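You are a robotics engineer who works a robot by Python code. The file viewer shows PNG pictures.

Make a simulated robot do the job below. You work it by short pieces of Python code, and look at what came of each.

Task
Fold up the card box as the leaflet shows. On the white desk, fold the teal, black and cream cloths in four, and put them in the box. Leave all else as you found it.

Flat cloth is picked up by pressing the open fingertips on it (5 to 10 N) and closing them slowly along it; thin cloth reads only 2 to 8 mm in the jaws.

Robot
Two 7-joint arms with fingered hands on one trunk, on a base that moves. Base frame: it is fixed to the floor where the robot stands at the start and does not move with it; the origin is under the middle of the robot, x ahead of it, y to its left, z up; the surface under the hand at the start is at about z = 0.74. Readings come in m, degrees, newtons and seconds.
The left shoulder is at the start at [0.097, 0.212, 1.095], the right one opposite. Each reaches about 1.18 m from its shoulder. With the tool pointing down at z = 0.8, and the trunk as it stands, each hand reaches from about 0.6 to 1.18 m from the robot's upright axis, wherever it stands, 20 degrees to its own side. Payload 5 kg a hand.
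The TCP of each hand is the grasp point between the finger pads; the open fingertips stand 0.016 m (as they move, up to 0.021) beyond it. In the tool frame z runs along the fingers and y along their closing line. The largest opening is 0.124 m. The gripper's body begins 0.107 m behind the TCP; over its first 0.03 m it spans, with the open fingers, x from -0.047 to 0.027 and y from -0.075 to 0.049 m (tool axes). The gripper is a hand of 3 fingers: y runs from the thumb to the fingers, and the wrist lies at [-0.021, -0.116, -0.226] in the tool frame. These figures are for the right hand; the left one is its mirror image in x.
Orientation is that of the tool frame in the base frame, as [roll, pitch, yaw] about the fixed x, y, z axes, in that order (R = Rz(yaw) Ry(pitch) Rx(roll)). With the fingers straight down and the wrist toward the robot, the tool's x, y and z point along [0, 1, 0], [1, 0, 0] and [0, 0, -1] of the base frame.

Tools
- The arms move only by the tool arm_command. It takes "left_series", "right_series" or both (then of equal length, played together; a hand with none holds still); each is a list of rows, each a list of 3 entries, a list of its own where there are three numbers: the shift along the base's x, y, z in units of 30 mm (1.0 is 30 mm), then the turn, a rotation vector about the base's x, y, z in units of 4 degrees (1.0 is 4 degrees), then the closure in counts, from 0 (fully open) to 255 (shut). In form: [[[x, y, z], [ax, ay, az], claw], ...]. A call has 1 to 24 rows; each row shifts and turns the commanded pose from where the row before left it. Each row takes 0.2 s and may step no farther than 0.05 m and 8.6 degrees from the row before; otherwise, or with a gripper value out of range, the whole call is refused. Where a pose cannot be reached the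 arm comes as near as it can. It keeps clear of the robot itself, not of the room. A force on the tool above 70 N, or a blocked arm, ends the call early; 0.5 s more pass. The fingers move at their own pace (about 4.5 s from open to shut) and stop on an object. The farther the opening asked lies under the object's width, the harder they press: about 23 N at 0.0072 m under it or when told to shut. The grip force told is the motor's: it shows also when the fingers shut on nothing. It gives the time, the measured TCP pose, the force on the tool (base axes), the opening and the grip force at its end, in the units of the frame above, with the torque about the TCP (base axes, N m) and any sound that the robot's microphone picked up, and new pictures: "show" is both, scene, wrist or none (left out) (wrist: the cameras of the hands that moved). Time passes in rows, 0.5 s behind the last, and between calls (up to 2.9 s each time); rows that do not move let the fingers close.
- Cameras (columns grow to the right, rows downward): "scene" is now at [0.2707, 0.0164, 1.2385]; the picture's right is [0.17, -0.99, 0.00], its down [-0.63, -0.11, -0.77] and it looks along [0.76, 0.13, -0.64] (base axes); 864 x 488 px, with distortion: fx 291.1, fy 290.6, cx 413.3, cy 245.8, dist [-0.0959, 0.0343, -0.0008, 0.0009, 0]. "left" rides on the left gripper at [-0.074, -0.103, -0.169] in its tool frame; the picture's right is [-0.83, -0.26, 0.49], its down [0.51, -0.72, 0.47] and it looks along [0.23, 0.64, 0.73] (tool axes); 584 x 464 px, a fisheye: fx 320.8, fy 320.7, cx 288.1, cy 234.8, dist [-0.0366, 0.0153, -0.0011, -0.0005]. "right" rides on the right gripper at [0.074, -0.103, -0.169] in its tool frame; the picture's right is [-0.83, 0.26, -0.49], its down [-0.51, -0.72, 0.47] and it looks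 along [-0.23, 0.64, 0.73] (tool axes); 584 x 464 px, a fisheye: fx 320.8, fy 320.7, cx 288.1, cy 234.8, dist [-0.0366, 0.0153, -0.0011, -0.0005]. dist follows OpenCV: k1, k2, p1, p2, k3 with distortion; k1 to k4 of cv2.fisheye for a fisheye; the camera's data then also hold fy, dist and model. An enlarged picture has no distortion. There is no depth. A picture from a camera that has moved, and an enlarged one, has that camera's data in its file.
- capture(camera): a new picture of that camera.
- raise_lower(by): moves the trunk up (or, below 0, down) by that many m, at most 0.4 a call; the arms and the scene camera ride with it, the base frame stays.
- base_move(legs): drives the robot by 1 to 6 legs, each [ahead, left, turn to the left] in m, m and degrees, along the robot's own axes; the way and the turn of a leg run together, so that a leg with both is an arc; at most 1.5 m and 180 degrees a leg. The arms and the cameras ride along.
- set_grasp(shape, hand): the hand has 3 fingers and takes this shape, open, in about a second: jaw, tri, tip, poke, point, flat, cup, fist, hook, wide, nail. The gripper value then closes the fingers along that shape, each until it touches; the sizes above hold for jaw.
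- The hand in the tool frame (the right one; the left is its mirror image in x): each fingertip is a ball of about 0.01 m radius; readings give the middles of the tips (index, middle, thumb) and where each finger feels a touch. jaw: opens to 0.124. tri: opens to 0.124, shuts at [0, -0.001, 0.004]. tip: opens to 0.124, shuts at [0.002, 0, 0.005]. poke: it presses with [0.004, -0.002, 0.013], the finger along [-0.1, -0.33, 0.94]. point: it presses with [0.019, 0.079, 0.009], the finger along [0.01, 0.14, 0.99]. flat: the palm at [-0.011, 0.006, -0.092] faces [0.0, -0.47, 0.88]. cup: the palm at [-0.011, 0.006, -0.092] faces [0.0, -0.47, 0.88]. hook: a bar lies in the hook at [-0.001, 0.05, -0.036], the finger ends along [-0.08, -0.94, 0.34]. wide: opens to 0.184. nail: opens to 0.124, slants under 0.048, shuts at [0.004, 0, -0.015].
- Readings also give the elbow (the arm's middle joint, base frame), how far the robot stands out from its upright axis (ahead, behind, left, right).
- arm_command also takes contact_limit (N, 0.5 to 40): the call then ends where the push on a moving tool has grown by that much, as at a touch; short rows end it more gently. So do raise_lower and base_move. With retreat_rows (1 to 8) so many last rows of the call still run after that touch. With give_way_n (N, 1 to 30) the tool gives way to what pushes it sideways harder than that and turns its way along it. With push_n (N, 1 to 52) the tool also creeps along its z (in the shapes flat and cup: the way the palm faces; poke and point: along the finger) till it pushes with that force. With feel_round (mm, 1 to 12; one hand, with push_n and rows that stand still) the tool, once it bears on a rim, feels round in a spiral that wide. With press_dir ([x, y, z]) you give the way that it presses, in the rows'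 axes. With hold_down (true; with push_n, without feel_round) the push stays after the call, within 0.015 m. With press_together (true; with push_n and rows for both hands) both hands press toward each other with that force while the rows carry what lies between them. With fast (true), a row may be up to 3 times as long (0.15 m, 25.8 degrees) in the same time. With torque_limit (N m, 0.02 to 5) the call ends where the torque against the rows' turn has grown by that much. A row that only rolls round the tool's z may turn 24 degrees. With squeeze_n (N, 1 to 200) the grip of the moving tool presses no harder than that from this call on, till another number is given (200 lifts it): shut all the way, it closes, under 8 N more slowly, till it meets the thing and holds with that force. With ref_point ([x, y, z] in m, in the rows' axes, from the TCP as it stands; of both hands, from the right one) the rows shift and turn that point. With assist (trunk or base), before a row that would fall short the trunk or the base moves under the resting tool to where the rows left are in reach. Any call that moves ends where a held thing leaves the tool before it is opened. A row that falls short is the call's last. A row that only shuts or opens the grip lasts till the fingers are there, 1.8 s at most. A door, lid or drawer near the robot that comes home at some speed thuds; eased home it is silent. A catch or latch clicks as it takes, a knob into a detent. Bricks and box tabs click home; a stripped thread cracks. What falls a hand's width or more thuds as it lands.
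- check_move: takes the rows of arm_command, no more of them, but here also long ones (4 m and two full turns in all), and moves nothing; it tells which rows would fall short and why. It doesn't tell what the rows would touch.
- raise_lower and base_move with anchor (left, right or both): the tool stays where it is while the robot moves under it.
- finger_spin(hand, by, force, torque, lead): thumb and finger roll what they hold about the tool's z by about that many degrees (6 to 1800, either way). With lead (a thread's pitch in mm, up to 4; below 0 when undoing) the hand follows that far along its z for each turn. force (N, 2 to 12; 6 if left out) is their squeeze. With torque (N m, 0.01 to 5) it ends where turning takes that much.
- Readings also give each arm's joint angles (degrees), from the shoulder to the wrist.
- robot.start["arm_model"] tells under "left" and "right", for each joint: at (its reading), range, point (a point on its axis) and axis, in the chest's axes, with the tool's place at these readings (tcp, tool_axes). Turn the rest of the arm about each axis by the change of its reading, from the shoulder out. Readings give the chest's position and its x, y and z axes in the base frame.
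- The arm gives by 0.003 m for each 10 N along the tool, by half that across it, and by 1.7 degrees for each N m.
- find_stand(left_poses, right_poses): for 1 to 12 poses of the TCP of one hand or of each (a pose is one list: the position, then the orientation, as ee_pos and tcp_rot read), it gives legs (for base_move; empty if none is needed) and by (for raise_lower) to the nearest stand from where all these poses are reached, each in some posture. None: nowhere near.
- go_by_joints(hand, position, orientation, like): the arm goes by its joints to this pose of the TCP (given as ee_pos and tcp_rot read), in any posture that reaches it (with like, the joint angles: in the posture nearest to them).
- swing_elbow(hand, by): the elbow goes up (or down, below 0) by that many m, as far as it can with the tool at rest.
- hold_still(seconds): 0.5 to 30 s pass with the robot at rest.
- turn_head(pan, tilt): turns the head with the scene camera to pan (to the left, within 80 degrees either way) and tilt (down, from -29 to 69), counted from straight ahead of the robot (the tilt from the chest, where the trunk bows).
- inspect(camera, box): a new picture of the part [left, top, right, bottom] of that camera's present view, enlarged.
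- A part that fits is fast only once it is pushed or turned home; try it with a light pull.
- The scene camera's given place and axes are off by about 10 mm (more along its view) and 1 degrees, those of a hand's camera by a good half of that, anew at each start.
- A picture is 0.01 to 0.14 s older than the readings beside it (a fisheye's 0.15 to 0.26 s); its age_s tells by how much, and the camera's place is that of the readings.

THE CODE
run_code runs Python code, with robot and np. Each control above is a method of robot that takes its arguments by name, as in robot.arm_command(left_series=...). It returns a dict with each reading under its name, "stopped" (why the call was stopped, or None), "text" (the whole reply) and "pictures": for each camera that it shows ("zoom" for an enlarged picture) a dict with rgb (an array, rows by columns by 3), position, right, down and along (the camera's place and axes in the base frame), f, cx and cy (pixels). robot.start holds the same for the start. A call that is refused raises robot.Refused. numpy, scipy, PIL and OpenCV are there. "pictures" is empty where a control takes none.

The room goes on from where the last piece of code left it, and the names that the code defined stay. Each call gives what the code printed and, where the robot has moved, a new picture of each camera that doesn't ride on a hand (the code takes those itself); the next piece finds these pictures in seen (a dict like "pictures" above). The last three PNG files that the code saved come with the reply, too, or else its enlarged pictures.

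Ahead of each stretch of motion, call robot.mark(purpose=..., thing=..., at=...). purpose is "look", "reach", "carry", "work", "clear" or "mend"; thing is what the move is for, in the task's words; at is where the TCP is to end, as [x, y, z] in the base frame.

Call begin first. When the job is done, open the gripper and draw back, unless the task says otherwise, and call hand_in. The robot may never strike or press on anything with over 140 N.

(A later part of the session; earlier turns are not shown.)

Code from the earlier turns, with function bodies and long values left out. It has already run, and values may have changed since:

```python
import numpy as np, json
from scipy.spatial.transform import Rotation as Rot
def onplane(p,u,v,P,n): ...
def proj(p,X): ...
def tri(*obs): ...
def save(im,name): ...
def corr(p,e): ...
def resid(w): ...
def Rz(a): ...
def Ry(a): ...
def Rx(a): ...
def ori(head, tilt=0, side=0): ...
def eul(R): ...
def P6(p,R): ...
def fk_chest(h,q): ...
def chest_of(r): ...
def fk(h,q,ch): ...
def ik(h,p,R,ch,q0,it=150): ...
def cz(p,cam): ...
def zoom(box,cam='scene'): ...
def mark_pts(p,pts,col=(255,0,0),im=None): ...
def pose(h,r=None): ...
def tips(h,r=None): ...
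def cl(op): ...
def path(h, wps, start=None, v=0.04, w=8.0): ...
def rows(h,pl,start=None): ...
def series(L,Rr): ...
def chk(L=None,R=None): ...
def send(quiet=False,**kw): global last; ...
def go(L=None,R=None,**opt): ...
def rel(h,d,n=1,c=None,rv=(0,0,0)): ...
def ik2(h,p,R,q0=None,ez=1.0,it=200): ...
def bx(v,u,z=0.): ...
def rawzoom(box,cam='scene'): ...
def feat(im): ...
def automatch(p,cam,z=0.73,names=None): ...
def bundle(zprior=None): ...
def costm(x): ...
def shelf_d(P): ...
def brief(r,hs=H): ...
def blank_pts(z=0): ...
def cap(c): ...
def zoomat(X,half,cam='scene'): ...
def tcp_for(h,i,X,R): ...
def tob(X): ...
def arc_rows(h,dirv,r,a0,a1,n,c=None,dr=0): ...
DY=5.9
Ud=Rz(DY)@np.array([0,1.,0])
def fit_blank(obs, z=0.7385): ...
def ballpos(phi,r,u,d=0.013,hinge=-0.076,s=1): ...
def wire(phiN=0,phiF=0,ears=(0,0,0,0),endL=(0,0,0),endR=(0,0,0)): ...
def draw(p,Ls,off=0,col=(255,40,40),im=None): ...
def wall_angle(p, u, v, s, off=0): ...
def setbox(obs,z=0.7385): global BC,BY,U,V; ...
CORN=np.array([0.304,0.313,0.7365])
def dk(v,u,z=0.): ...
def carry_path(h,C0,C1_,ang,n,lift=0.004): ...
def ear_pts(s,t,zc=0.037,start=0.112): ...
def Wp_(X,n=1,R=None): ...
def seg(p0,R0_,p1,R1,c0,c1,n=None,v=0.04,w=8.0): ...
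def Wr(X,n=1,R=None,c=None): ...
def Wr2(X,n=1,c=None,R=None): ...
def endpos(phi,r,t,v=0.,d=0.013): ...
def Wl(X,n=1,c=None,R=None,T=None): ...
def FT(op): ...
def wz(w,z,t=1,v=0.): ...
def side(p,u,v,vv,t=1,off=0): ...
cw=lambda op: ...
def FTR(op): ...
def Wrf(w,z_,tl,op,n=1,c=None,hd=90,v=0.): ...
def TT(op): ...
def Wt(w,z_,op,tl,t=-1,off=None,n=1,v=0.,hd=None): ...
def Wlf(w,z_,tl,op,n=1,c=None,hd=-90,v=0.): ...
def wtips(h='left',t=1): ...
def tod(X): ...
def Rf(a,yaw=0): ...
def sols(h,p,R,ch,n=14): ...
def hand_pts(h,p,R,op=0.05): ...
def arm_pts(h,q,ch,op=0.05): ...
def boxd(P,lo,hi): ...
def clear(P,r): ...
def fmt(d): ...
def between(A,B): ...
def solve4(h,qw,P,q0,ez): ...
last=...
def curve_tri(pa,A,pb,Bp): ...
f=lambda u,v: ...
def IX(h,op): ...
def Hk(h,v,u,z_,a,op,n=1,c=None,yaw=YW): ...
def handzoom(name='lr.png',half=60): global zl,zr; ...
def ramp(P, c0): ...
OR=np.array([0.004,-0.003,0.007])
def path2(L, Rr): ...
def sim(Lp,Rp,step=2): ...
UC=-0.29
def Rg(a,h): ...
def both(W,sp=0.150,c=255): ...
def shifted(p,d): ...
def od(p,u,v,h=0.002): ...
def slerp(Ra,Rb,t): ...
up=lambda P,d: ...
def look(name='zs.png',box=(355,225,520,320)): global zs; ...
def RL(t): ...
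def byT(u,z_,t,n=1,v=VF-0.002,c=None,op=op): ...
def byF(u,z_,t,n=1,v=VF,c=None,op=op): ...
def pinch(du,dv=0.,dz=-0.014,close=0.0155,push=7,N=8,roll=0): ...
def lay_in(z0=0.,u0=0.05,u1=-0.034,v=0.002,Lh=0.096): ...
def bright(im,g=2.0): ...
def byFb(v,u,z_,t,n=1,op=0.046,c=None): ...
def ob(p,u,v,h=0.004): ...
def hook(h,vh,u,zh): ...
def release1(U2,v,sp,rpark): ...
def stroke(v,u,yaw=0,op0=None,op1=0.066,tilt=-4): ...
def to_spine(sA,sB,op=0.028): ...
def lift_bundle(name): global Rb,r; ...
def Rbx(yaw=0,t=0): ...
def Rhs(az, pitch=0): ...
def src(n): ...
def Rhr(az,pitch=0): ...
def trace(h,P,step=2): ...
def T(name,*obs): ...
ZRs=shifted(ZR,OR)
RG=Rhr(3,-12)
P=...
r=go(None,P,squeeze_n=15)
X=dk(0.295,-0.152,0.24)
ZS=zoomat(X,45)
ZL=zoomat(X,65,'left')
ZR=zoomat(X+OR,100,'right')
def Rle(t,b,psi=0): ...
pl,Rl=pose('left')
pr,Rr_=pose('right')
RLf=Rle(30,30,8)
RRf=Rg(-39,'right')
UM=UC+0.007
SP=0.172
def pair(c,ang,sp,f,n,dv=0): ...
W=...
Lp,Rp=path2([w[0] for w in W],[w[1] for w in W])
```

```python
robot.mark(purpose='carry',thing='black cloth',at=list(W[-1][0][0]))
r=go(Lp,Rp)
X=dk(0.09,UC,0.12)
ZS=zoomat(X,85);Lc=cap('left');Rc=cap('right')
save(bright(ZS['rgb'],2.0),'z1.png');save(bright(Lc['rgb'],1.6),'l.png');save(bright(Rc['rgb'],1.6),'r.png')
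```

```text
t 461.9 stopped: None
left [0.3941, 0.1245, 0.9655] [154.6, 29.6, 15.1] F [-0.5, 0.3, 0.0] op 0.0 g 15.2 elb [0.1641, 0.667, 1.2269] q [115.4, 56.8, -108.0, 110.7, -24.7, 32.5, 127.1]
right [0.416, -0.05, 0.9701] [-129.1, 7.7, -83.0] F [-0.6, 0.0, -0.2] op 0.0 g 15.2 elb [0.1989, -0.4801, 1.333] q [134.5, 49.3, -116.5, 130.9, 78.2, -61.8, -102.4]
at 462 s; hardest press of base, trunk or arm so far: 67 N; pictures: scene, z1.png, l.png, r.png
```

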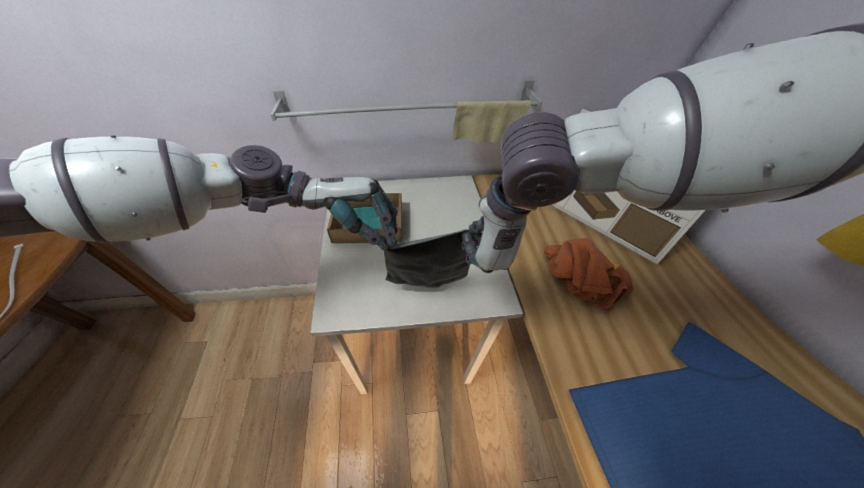

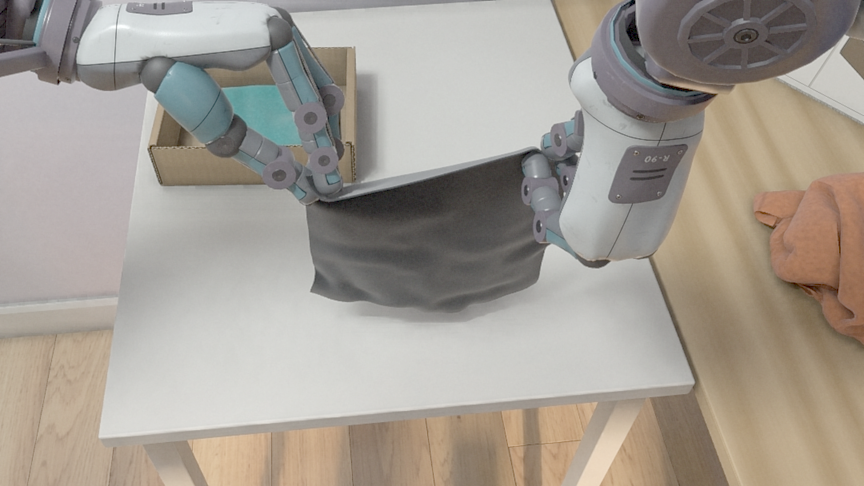

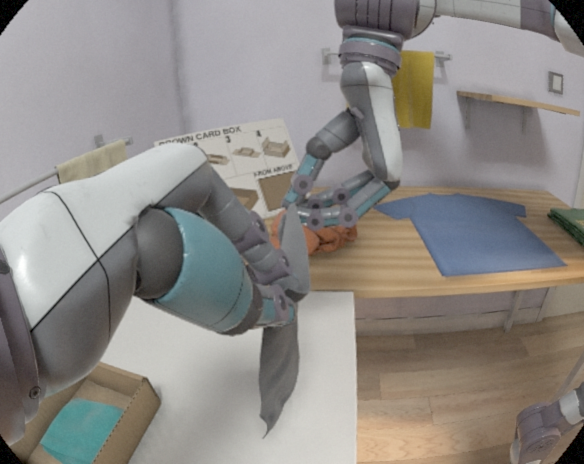

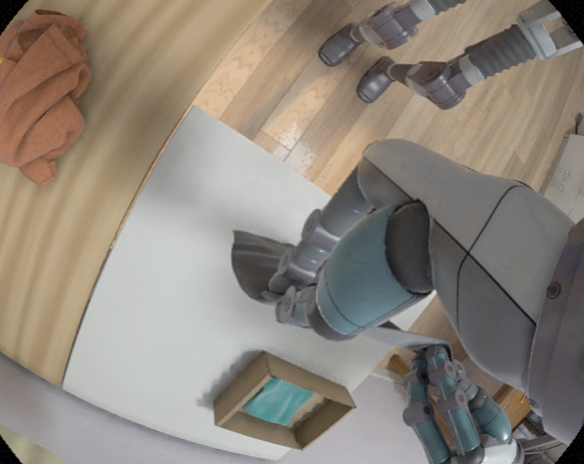

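```python
Rcs=shifted(Rc,OR)
X,e=tri((ZS,311,291),(Lc,265,437));print('bl',tod(X).round(4),e)
X,e=tri((ZS,538,279),(Rcs,235,231));print('br',tod(X).round(4),e)
print([tod(t).round(3) for t in tips('left')],[tod(t-OR).round(3) for t in tips('right')])
ZS=zoomat(dk(0.07,UC,0.2),50);ZL=zoom([220,180,360,450],'left');ZR=zoom([210,210,470,400],'right')
save(bright(ZS['rgb'],2.2),'z1.png');save(bright(ZL['rgb'],1.8),'z2.png');save(bright(ZR['rgb'],1.8),'z3.png')
```

```text
bl [ 0.0988 -0.1838  0.045 ] [0.0023, 0.0023]
br [ 0.0961 -0.388   0.0485] [0.0042, 0.0042]
[array([ 0.062, -0.207,  0.231]), array([ 0.083, -0.2  ,  0.218]), array([ 0.067, -0.193,  0.222])] [array([ 0.073, -0.377,  0.22 ]), array([ 0.072, -0.355,  0.223]), array([ 0.08 , -0.369,  0.233])]
at 463 s; hardest press of base, trunk or arm so far: 67 N; pictures: z1.png, z2.png, z3.png
```

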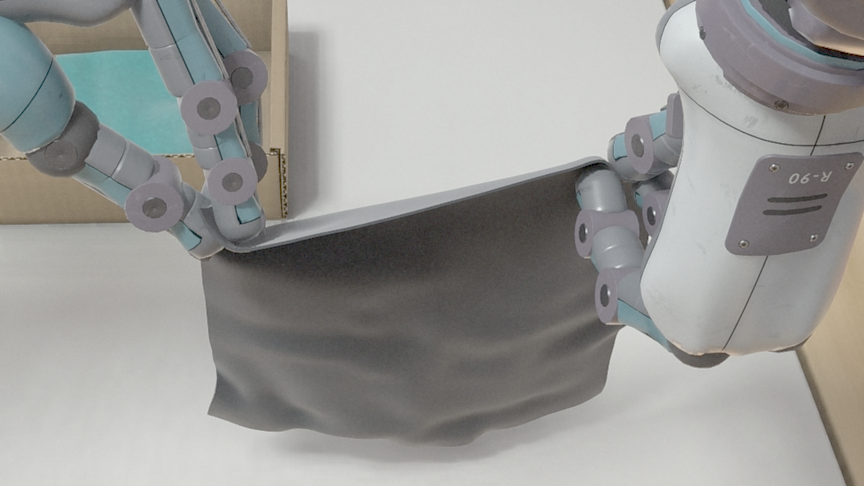

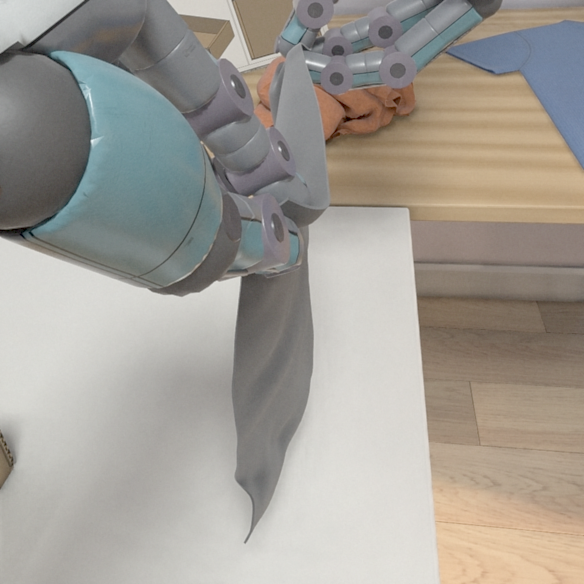

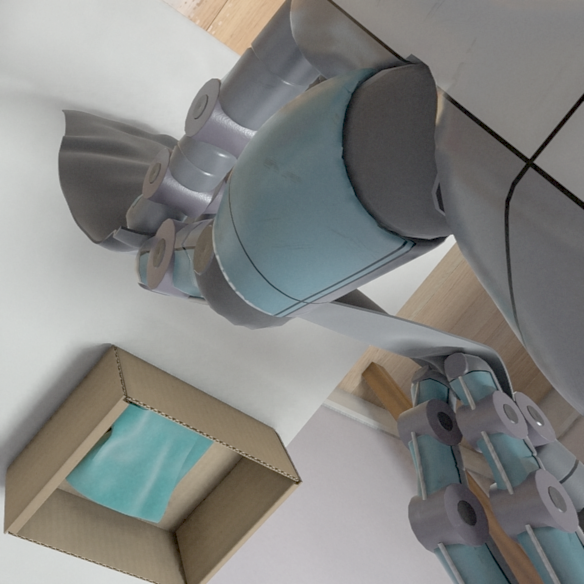

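```python
def both2(W,um=UM,sp=SP,c=255):
    L=[];Rr=[]
    for w in W:
        v,z_,a,t,b,n=w[:6];dvl=w[6] if len(w)>6 else 0
        L.append((dk(v+dvl,um+sp/2,z_),Rle(t,b,8),c,n));Rr.append((dk(v,um-sp/2,z_)+OR,Rg(a,'right'),c,n))
    return L,Rr
Lp,Rp=path2(*both2([(.073,.192,-40,30,30,2,.002),(.106,.168,-40,31,30,2,.004),(.141,.136,-40,32,30,2,.004),(.170,.103,-40,33,30,2,.004),(.181,.088,-40,34,30,1,.004)]))
sim(Lp,Rp)
robot.mark(purpose='work',thing='black cloth',at=list(Lp[-1][0]))
r=go(Lp,Rp)
ZS=zoomat(dk(0.14,UC,0.04),50);Lc=cap('left');Rc=cap('right')
save(bright(ZS['rgb'],2.0),'z1.png');save(bright(Lc['rgb'],1.6),'l.png');save(bright(Rc['rgb'],1.6),'r.png')
```

```text
{'l_desk': 0.07, 'l_box': 0.056, 'r_desk': 0.073} between 0.125 margin 14 {'left': [97.0, 45.0, -98.0, 83.0, -18.0, 43.0, 109.0], 'right': [116.0, 42.0, -112.0, 110.0, 72.0, -56.0, -113.0]}
t 466.2 stopped: None
left [0.5085, 0.1365, 0.8238] [150.8, 29.6, 15.6] F [-0.5, 0.5, 0.3] op 0.0 g 14.5 elb [0.2129, 0.6019, 1.1219] q [97.7, 45.5, -99.4, 83.3, -16.0, 41.9, 108.2]
right [0.5258, -0.0381, 0.8318] [-129.6, 7.8, -82.6] F [-0.6, -0.2, -0.1] op 0.0 g 14.8 elb [0.26, -0.4219, 1.2608] q [121.8, 40.1, -119.3, 110.0, 74.0, -51.6, -110.8]
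at 466 s; hardest press of base, trunk or arm so far: 67 N; pictures: scene, z1.png, l.png, r.png
```

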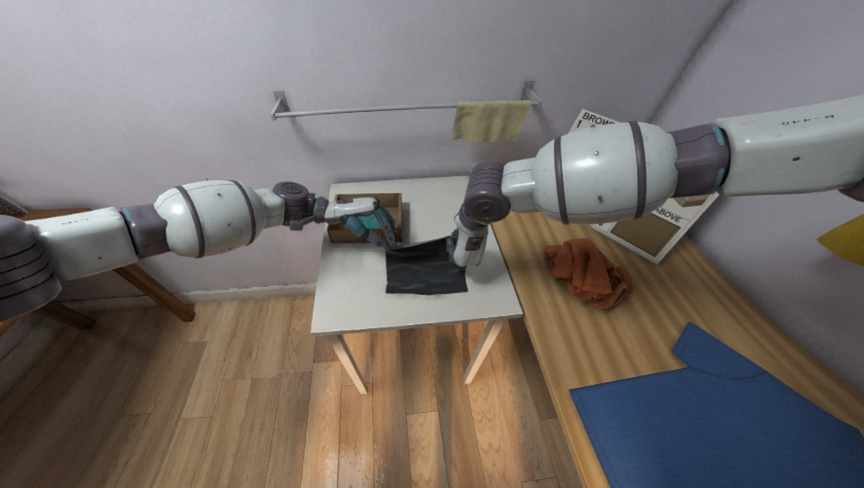

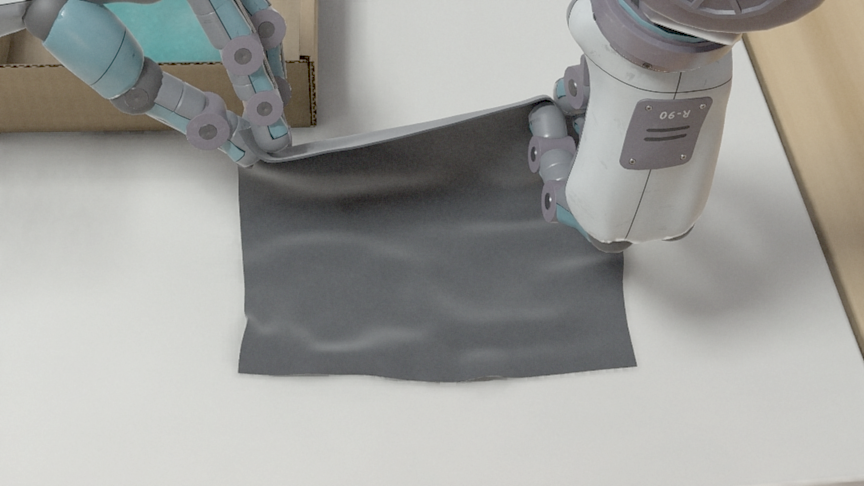

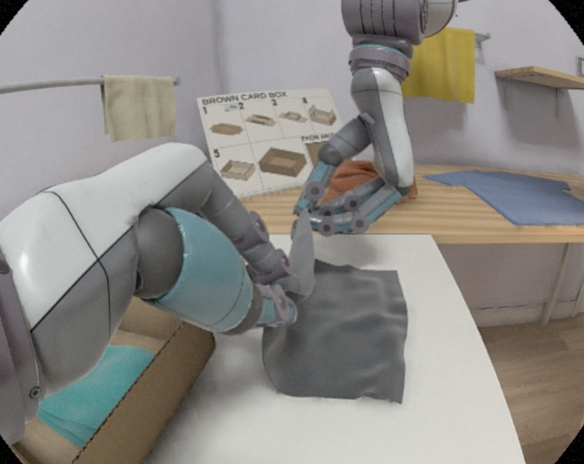

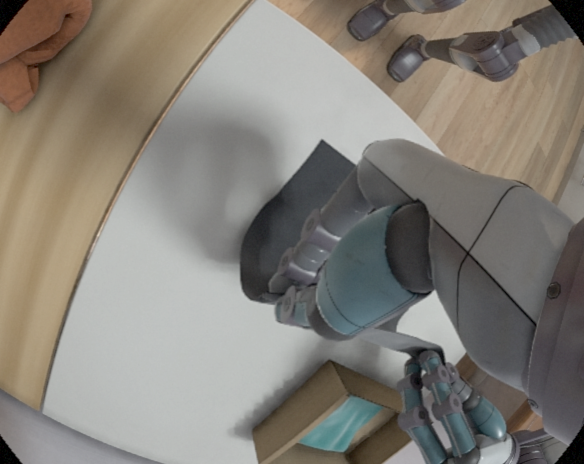

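```python
print(od(ZS,238,373),od(ZS,637,366),od(ZS,440,381),od(Lc,402,403),od(Lc,397,270),od(shifted(Rc,OR),323,140))
ZL=zoom([230,180,420,420],'left');ZR=zoom([330,290,500,420],'right');ZS2=zoomat(pose('left')[0],16)
save(bright(ZS2['rgb'],2.0),'z1.png');save(bright(ZL['rgb'],1.8),'z2.png');save(bright(ZR['rgb'],1.8),'z3.png')
```

```text
[ 0.0923 -0.1812] [ 0.0762 -0.3954] [ 0.0771 -0.2885] [ 0.0891 -0.1762] [ 0.0731 -0.39  ] [ 0.0766 -0.3875]
at 466 s; hardest press of base, trunk or arm so far: 67 N; pictures: z1.png, z2.png, z3.png
```

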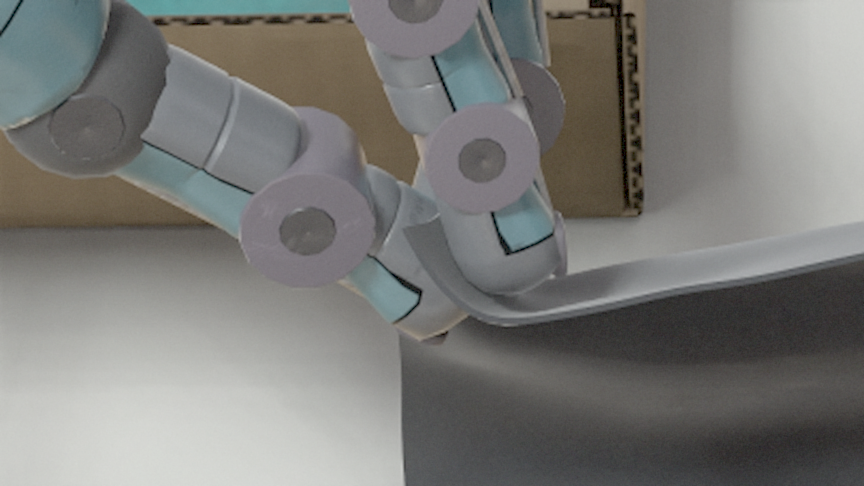

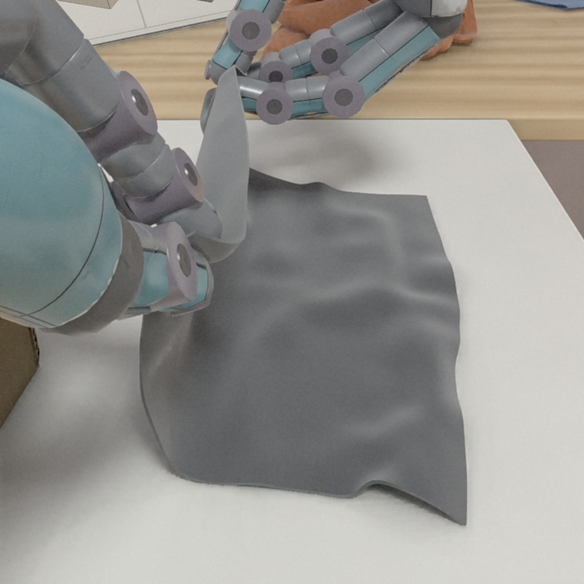

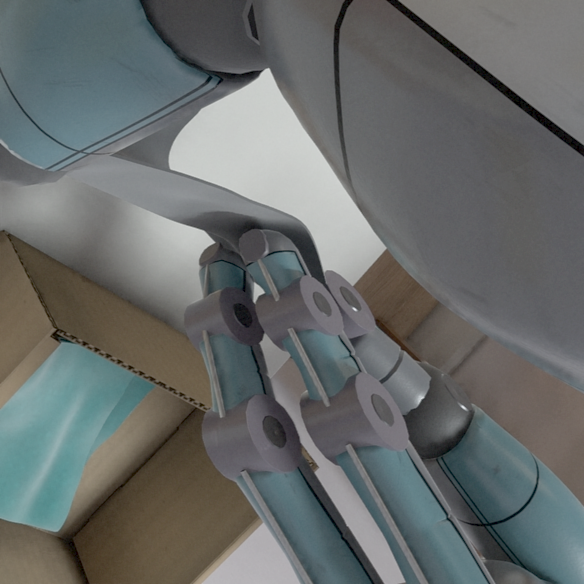

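```python
pl,Rl=pose('left');pr,Rr_=pose('right')
X,e=tri((ZS2,402,229),(shifted(ZR,OR),325,282));print(tod(X).round(4),e,(Rl.T@(X-pl)).round(4))
for nm,uv,uw in (('low',(510,322),(300,222)),):
    X,e=tri((ZS2,*uv),(shifted(ZR,OR),*uw));print(tod(X).round(4),e,(Rl.T@(X-pl)).round(4))
print(proj(ZS2,tips('left')).round(),[tod(t).round(4) for t in tips('left')])
X,e=tri((ZS,552,99),(ZL,234,68));print(tod(X).round(4),e,(Rr_.T@(X-pr+OR)).round(4))
print([od(ZL,*q) for q in((466,524),(355,497),(180,478))])
```

```text
[ 0.1741 -0.1918  0.1042] [0.0007, 0.0007] [-0.0172 -0.001  -0.0116]
[ 0.1615 -0.2086  0.0939] [0.0001, 0.0001] [-0.0254  0.0035  0.0098]
[[495. 264.]
 [456. 231.]
 [421. 288.]] [array([ 0.1777, -0.2066,  0.0901]), array([ 0.1979, -0.1999,  0.0762]), array([ 0.1818, -0.1934,  0.0802])]
[ 0.1862 -0.3592  0.0963] [0.0019, 0.0019] [-0.0103 -0.0087  0.0001]
[array([ 0.0895, -0.1754]), array([ 0.1243, -0.1802]), array([ 0.1852, -0.1793])]
at 466 s; hardest press of base, trunk or arm so far: 67 N; pictures: none, as the robot has not moved
```

```python
Lp,Rp=path2(*both2([(.153,.080,-42,35,27,2,.009),(.126,.063,-44,37,24,2,.012),(.108,.044,-46,39,21,2,.014),(.097,.028,-48,40,18,2,.015)],um=-0.2815,sp=0.174))
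sim(Lp,Rp)
robot.mark(purpose='work',thing='black cloth',at=list(Lp[-1][0]))
r=go(Lp,Rp)
ZS=zoomat(dk(0.13,UC,0.02),45);ZL=zoom([200,180,420,420],'left');ZR=zoom([200,180,420,400],'right')
save(bright(ZS['rgb'],2.0),'z1.png');save(bright(ZL['rgb'],1.8),'z2.png');save(bright(ZR['rgb'],1.8),'z3.png')
```

```text
{'l_desk': 0.008, 'l_box': 0.065, 'r_desk': 0.013} between 0.126 margin 29 {'left': [81.0, 51.0, -89.0, 94.0, -15.0, 32.0, 87.0], 'right': [113.0, 43.0, -116.0, 115.0, 73.0, -57.0, -110.0]}
t 468.4 stopped: None
left [0.436, 0.1306, 0.7644] [142.6, 17.7, 14.1] F [-0.3, 0.0, 0.5] op 0.0 g 15.5 elb [0.1419, 0.6371, 1.058] q [81.7, 51.4, -89.3, 93.7, -14.2, 32.4, 86.1]
right [0.4422, -0.0471, 0.7715] [-138.2, 8.3, -83.8] F [-0.2, 0.0, -0.1] op 0.0 g 15.5 elb [0.252, -0.4329, 1.234] q [117.8, 41.6, -121.7, 114.5, 74.7, -52.2, -108.7]
at 468 s; hardest press of base, trunk or arm so far: 67 N; pictures: scene, z1.png, z2.png, z3.png
```

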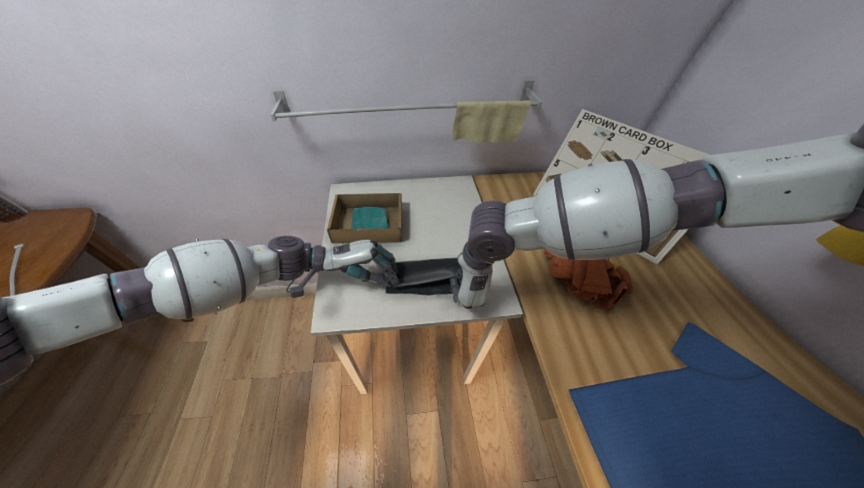

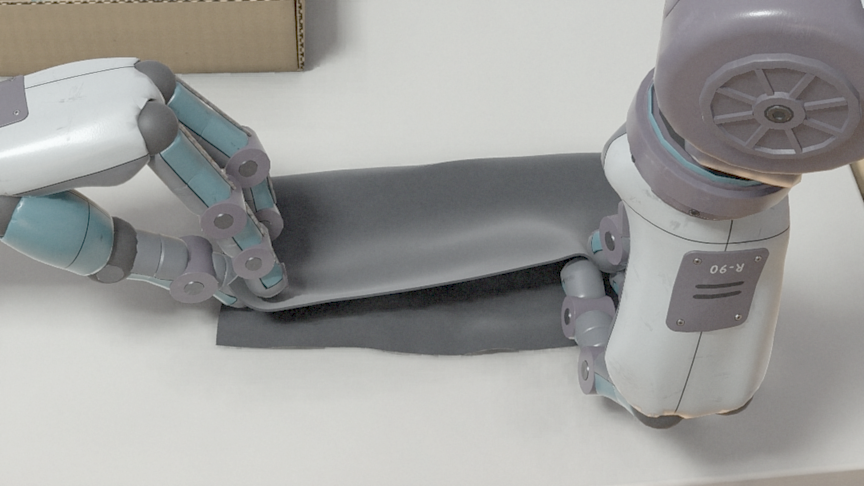

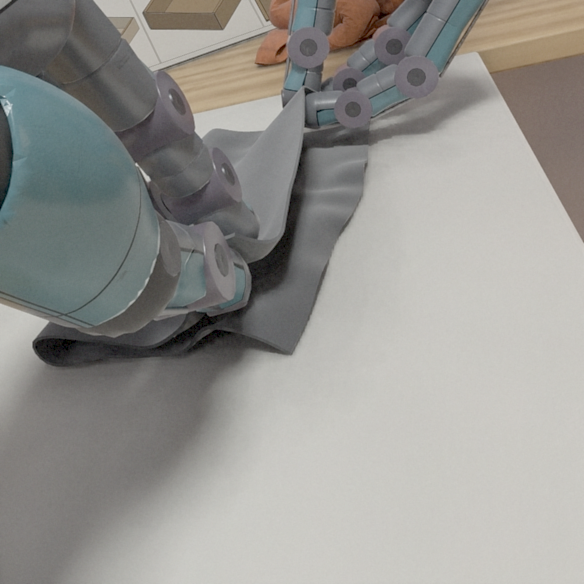

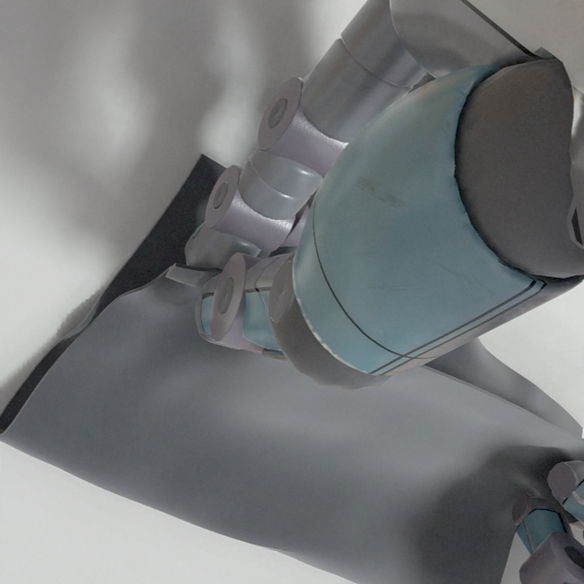

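```python
ZRs=shifted(ZR,OR)
print('fold',od(ZS,280,176,.008),od(ZS,440,163,.008),od(ZS,598,154,.008),od(ZL,33,345,.006),od(ZRs,0,436,.006))
print('corners',od(ZS,216,345),od(ZL,292,353),od(ZL,367,146),od(ZRs,203,154))
X,e=tri((ZS,583,256),(ZL,304,90));print('hem at right',tod(X).round(4),e)
X,e=tri((ZS,268,309),(ZL,275,245));print('hem at left',tod(X).round(4),e)
```

```text
fold [ 0.1867 -0.2179] [ 0.1873 -0.3018] [ 0.1853 -0.3854] [ 0.1827 -0.1836] [ 0.1816 -0.3975]
corners [ 0.0923 -0.1811] [ 0.0871 -0.1727] [ 0.0708 -0.342 ] [ 0.0753 -0.389 ]
hem at right [ 0.1014 -0.3589  0.0359] [0.0022, 0.0022]
hem at left [ 0.0955 -0.2074  0.0213] [0.0021, 0.0021]
at 468 s; hardest press of base, trunk or arm so far: 67 N; pictures: none, as the robot has not moved
```

```python
c1=cl(0.016);ur=-0.2815-0.087;ul=-0.2815+0.087
Rg_=Rg(-48,'right');Rq=Rle(40,14,8)
Rr=[(dk(0.095,ur-0.001,0.032)+OR,Rg_,c1,3),(dk(0.070,ur-0.008,0.032)+OR,Rg_,c1,3),(dk(0.045,ur-0.008,0.039)+OR,Rg_,cl(0.03),2),(dk(0.038,ur-0.012,0.076)+OR,Rg_,cl(0.036),2),(dk(.13,-.47,.14),Rg_,cl(0.036),4),(dk(.28,-.56,.19),Rg(-40,'right'),cl(0.036),5)]
Ll=[(dk(0.110,ul+0.002,0.031),Rq,c1,3),(dk(0.108,ul+0.027,0.030),Rq,c1,3),(dk(0.107,ul+0.048,0.036),Rq,cl(0.022),2),(dk(0.107,ul+0.056,0.07),Rle(35,10,6),cl(0.03),2),(dk(0.115,ul+0.04,0.11),Rle(22,5,3),cl(0.034),4),(dk(0.125,-0.20,0.125),RL(8),cl(0.034),5)]
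Lp,Rp=path2(Ll,Rr);sim(Lp,Rp)
robot.mark(purpose='clear',thing='black cloth',at=list(Lp[-1][0]))
r=go(Lp,Rp)
ZS=zoomat(dk(0.13,UC,0.02),45);Lc=cap('left')
save(bright(ZS['rgb'],2.0),'z1.png');save(bright(Lc['rgb'],1.8),'z2.png')
```

```text
{'l_desk': 0.005, 'l_box': 0.108, 'r_desk': 0.009, 'r_orange': 0.1} between 0.123 margin 20 {'left': [122.0, 46.0, -119.0, 107.0, -57.0, 27.0, 129.0], 'right': [119.0, 52.0, -103.0, 94.0, 90.0, -63.0, -145.0]}
t 472.9 stopped: None
left [0.4485, 0.1272, 0.8616] [171.9, 0.1, 5.9] F [0.4, 0.3, 0.5] op 0.0325 g 0.2 elb [0.2351, 0.6001, 1.2728] q [123.9, 44.6, -122.2, 106.5, -52.4, 25.4, 125.8]
right [0.6401, -0.2146, 0.9265] [-129.9, 7.8, -82.6] F [-0.6, -0.1, -0.2] op 0.0355 g 0.0 elb [0.2009, -0.4849, 1.296] q [128.0, 50.2, -116.9, 93.6, 95.5, -56.4, -145.4]
at 473 s; hardest press of base, trunk or arm so far: 67 N; pictures: scene, z1.png, z2.png
```

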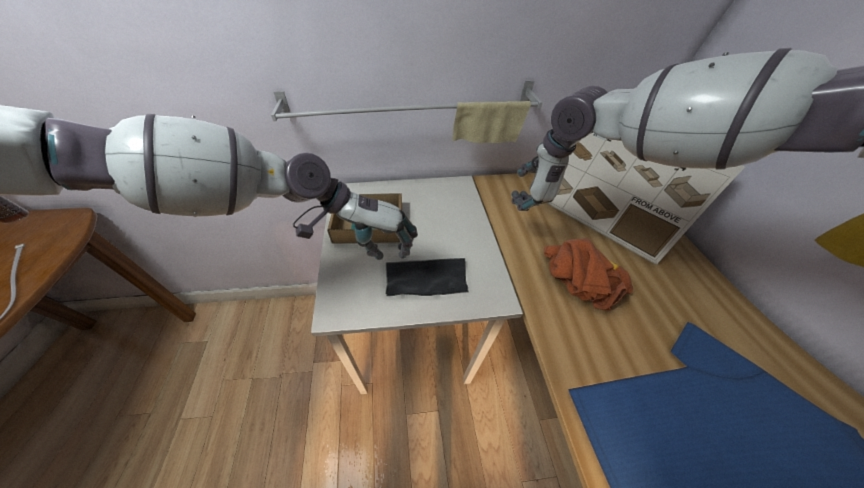

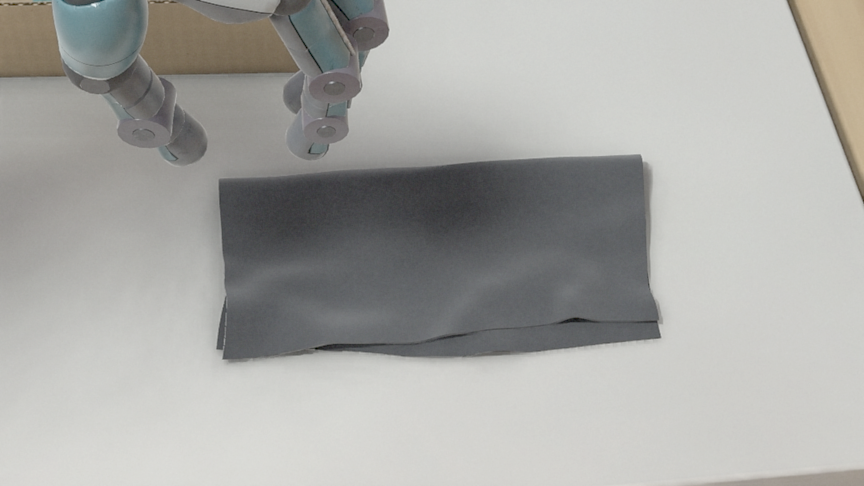

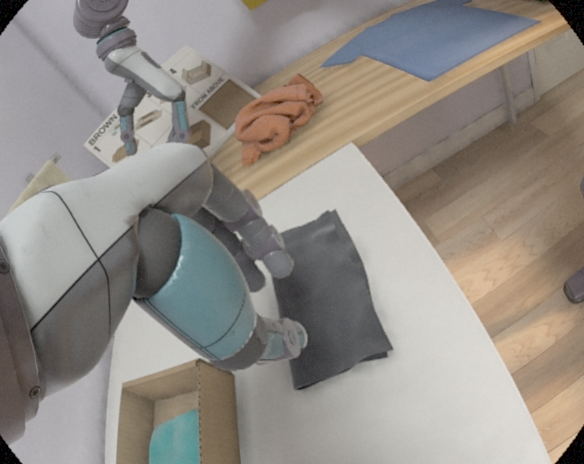

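```python
for nm,q,h in (('far L',(219,180),.008),('far R',(641,155),.008),('near L top',(222,359),.004),('near L low',(216,349),.002),('near R top',(657,321),.005),('near R low',(661,338),.002),('mid R',(647,240),.005),('mid L',(224,265),.005)): print(nm,od(ZS,*q,h))
VF=0.134;UE=-0.394
Lp=path('left',[(dk(VF,-0.32,0.085),RL(2),None,4),(dk(VF,UE+0.037-0.0283,0.034),RL(0),None,3)])
arc=[(-.365,.036,0),(-.345,.066,6),(-.312,.086,14),(-.276,.082,23),(-.245,.066,32),(-.226,.047,38),(-.217,.033,42)]
La=path('left',[(dk(VF,u,z_),RL(t),255,2) for u,z_,t in arc],start=Lp[-1][:2])
sim(Lp+La,None);trace('left',Lp+La,3);chk(Lp+La)
```

```text
far L [ 0.1874 -0.1855]
far R [ 0.1829 -0.4076]
near L top [ 0.0832 -0.1831]
near L low [ 0.0902 -0.1803]
near R top [ 0.0837 -0.3948]
near R low [ 0.0759 -0.3955]
mid R [ 0.1312 -0.4001]
mid L [ 0.1363 -0.1861]
{'l_desk': 0.012, 'l_box': 0.091} between 0.124 margin 17 {'left': [72.0, 47.0, -73.0, 90.0, -28.0, 40.0, 77.0], 'right': [128.0, 50.0, -117.0, 94.0, 96.0, -56.0, -145.0]}
0 [ 124.   40. -124.  105.  -54.   23.  130.] 0.0 23 [0.26 0.57 1.28]
3 [ 126.   25. -128.   98.  -57.   19.  141.] 0.0 19 [0.32 0.46 1.29]
6 [ 122.   15. -130.   91.  -58.   17.  145.] 0.0 17 [0.34 0.38 1.27]
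9 [ 122.   21. -127.   94.  -57.   17.  141.] 0.0 20 [0.33 0.43 1.26]
12 [ 113.   35. -115.   99.  -54.   20.  127.] 0.0 32 [0.28 0.53 1.21]
15 [ 93.  46. -93.  98. -43.  28. 102.] 0.0 46 [0.2 0.6 1.1]
18 [ 77.  48. -78.  93. -31.  36.  83.] 0.0 51 [0.15 0.62 1.03]
20 [ 72.  47. -73.  90. -27.  40.  77.] 0.0 54 [0.13 0.61 1.  ]
21 rows: every row is in reach
left fingertips at the last pose, as now bent (base frame): [[0.453, 0.087, 0.783], [0.478, 0.089, 0.784], [0.458, 0.129, 0.748]]
at 473 s; hardest press of base, trunk or arm so far: 67 N; pictures: scene
```

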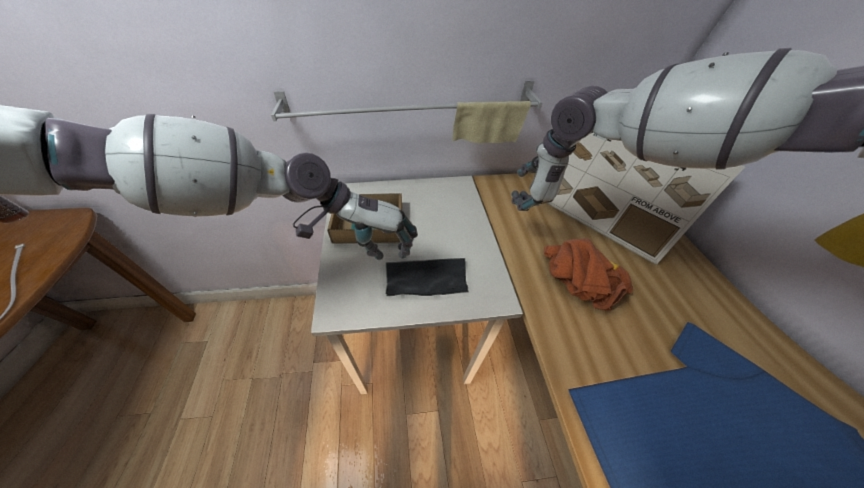

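```python
VF=0.130;UE=-0.400
Rk=ori(DY-90-6,0)
Lp=path('left',[(dk(VF,-0.32,0.085),slerp(pose('left')[1],Rk,0.7),None,4),(dk(VF-0.002,UE+0.037-0.0283,0.034),Rk,None,3)])
robot.mark(purpose='reach',thing='black cloth',at=list(Lp[-1][0]))
r=go(Lp,None)
ZS=zoomat(dk(0.13,-0.38,0.01),22);ZL=zoom([200,180,420,420],'left')
print([tod(t).round(4) for t in tips('left')])
save(mark_pts(ZS,tips('left'),im=bright(ZS['rgb'],2.0)),'z1.png');save(bright(ZL['rgb'],1.8),'z2.png')
```

```text
t 475.0 stopped: None
left [0.4716, -0.0629, 0.7706] [179.8, 0.0, 0.1] F [0.0, 0.3, 0.1] op 0.0325 g 0.1 elb [0.343, 0.3829, 1.251] q [119.7, 15.2, -126.6, 88.9, -53.9, 21.7, 135.2]
[array([ 0.1167, -0.4162,  0.0286]), array([ 0.141 , -0.4193,  0.0282]), array([ 0.1322, -0.3634,  0.0301])]
at 475 s; hardest press of base, trunk or arm so far: 67 N; pictures: scene, z1.png, z2.png
```

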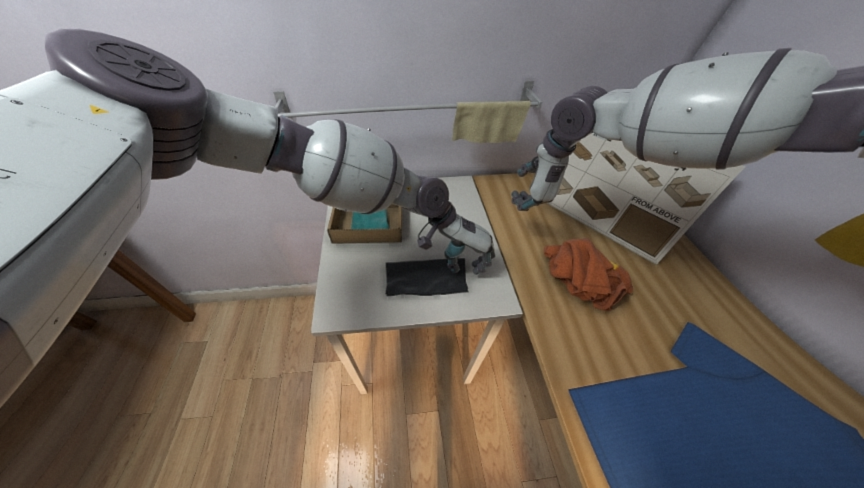

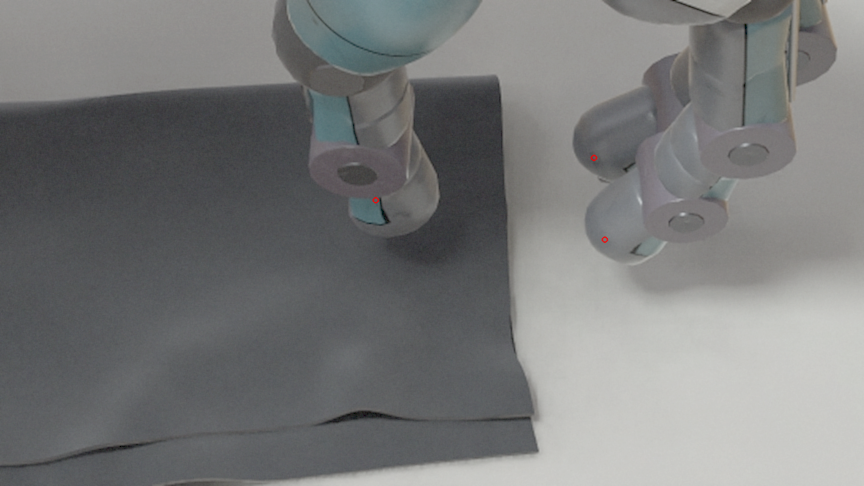

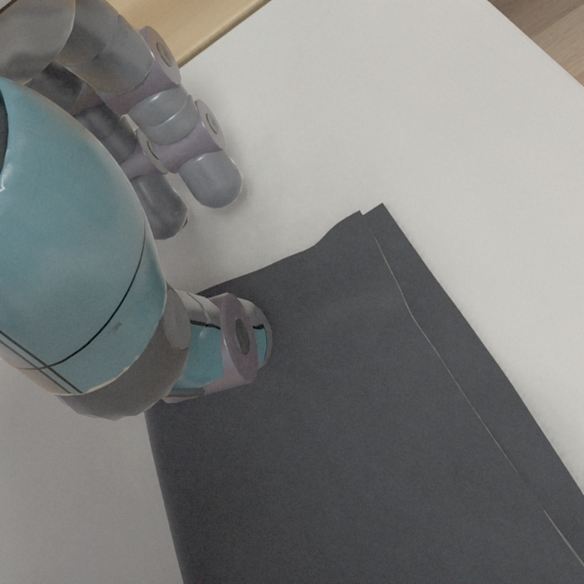

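```python
robot.mark(purpose='work',thing='black cloth',at=list(dk(0.13,-0.37,0.016)))
r=pinch(0.003,dz=-0.016,close=0.019,roll=0.7)
print(tod(pose('left')[0]),r['left_fingertips'])
ZS=zoomat(dk(0.13,-0.36,0.01),22);ZL=zoom([200,180,420,420],'left')
save(bright(ZS['rgb'],2.0),'z1.png');save(bright(ZL['rgb'],1.8),'z2.png')
```

```text
t 479.1 stopped: None
left [0.4711, -0.0417, 0.7502] [179.2, 0.0, 0.2] F [-1.5, -0.6, 7.5] op 0.0076 g 14.9 elb [0.339, 0.403, 1.2319] q [117.4, 17.6, -126.2, 88.8, -54.0, 21.4, 132.1]
   left_mean force : [-0.63, -0.83, 6.12]
   left_touch : [[-0.0132, 0.0107, 0.0145], None, [-0.0051, -0.0118, 0.015]]
   right_mean force : [-0.35, -0.24, -0.01]
[ 0.1298 -0.37    0.0137] [[-0.0078, 0.0099, 0.0029], [0.0147, 0.0098, 0.0027], [-0.0008, -0.009, 0.0011]]
at 479 s; hardest press of base, trunk or arm so far: 67 N; pictures: scene, z1.png, z2.png
```

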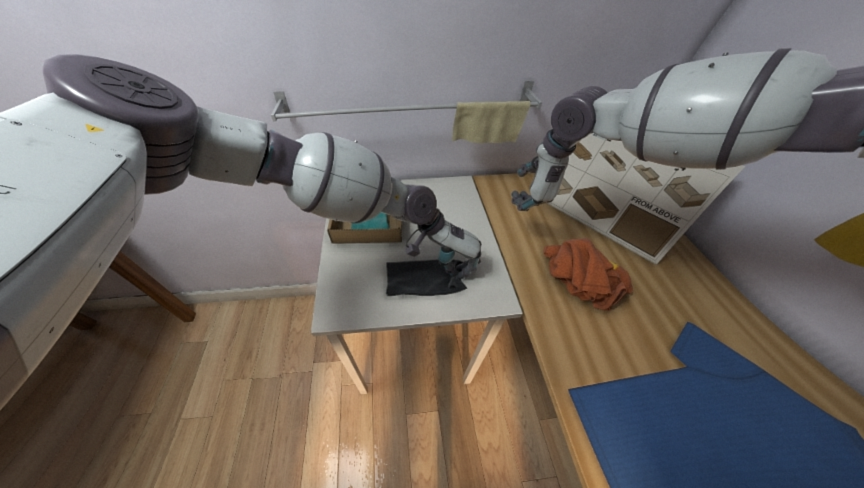

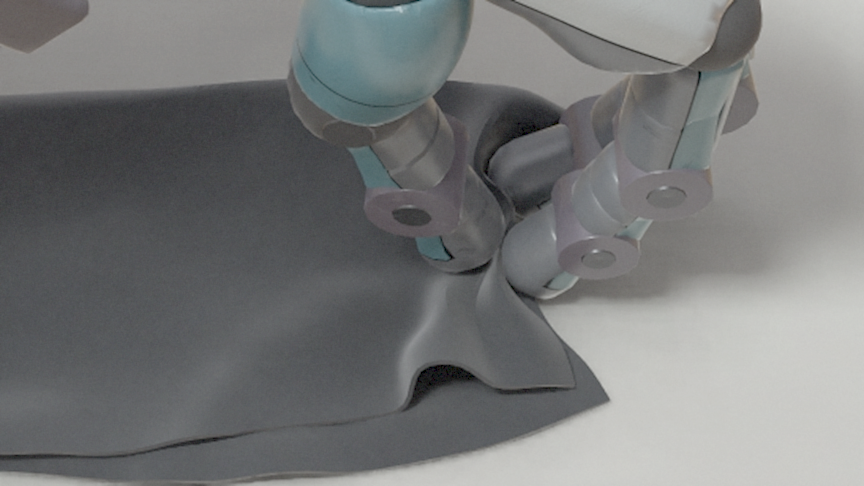

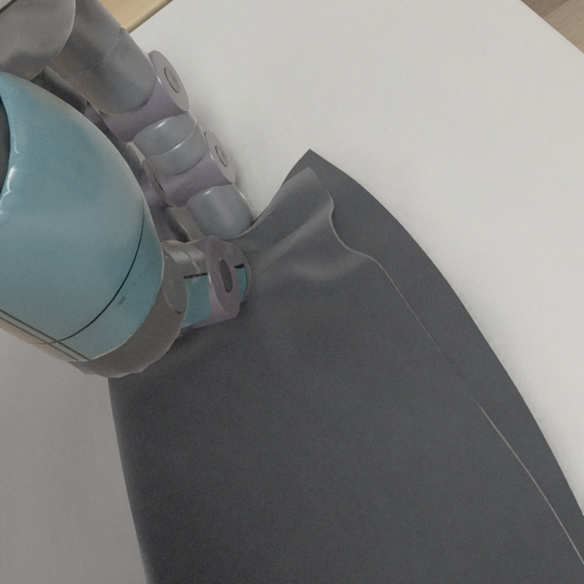

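```python
def Rf2(t,y): return ori(DY-90+y,t)
Lp=path('left',[(dk(0.130,-0.368,0.036),Rf2(0,-6),255,2),(dk(0.131,-0.349,0.064),Rf2(6,-5.5),255,2)])
robot.mark(purpose='work',thing='black cloth',at=list(dk(0.136,-0.22,0.033)))
r=go(Lp,None)
ZS=zoomat(dk(0.13,-0.33,0.03),30);ZL=zoom([200,180,420,420],'left');ZR=zoomat(dk(0.13,-0.35,0.04),70,'right')
save(bright(ZS['rgb'],2.0),'z1.png');save(bright(ZL['rgb'],1.8),'z2.png');save(bright(ZR['rgb'],1.8),'z3.png')
```

```text
t 480.5 stopped: None
left [0.4707, -0.0203, 0.797] [174.4, -0.1, 0.0] F [0.3, -0.1, -0.3] op 0.0046 g 15.2 elb [0.322, 0.457, 1.239] q [118.1, 24.6, -121.8, 93.7, -52.1, 22.8, 127.7]
at 481 s; hardest press of base, trunk or arm so far: 67 N; pictures: scene, z1.png, z2.png, z3.png
```

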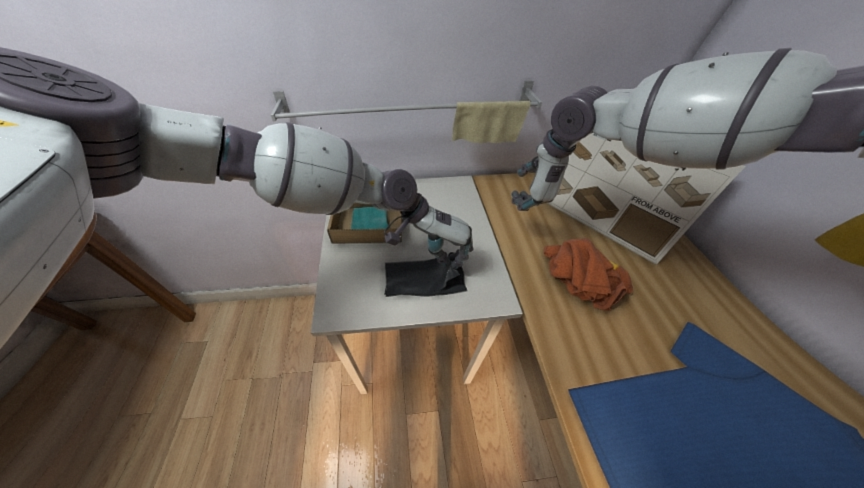

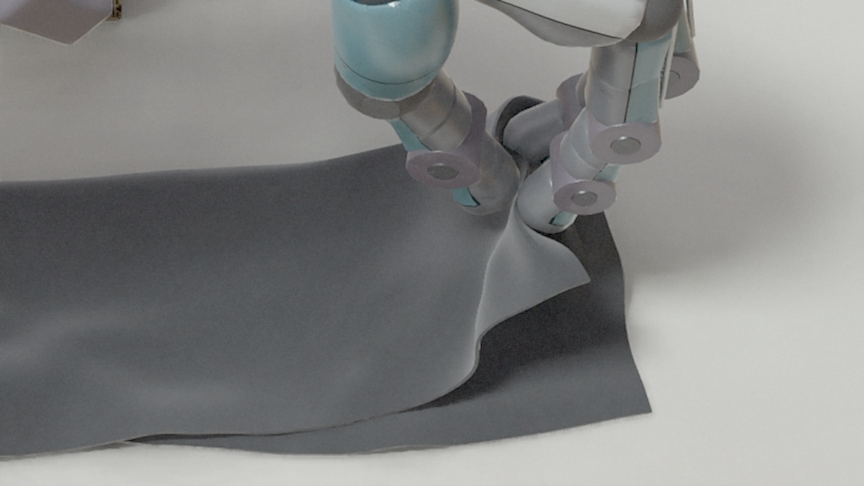

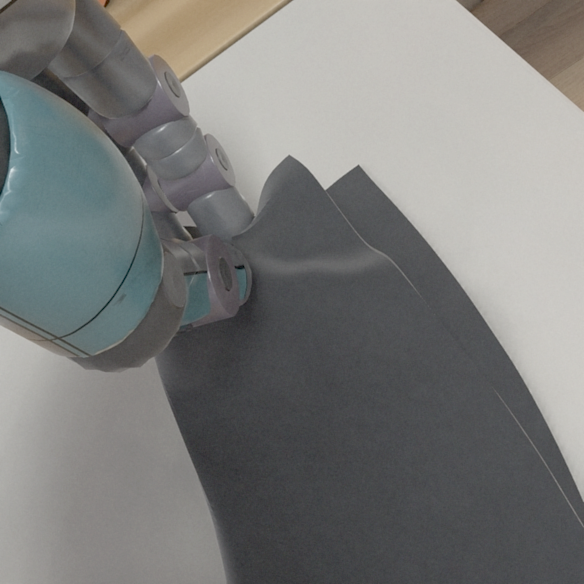

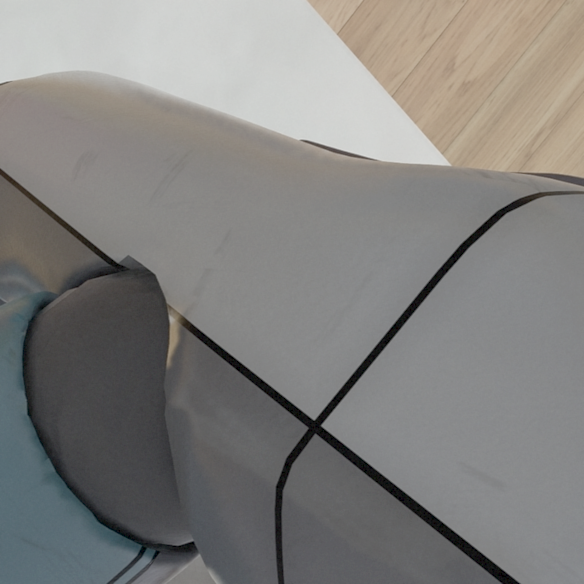

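```python
print([od(ZS,*q).tolist() for q in((651,411),(628,330),(622,260),(605,212))],od(ZL,358,165))
X,e=tri((ZS,589,281),(ZL,290,155));print('top corner',tod(X).round(4),e)
ZS=zoomat(dk(0.13,UC,0.02),45);save(bright(ZS['rgb'],2.2),'z1.png')
print(last['left_fingertips'])
```

```text
[[0.0795, -0.3944], [0.1108, -0.3935], [0.1388, -0.3974], [0.1592, -0.3957]] [ 0.0771 -0.3893]
top corner [ 0.094  -0.3695  0.0551] [0.002, 0.002]
[[-0.0078, 0.0099, 0.0029], [0.0148, 0.0081, 0.0026], [0.0009, -0.0084, 0.0023]]
at 481 s; hardest press of base, trunk or arm so far: 67 N; pictures: z1.png
```

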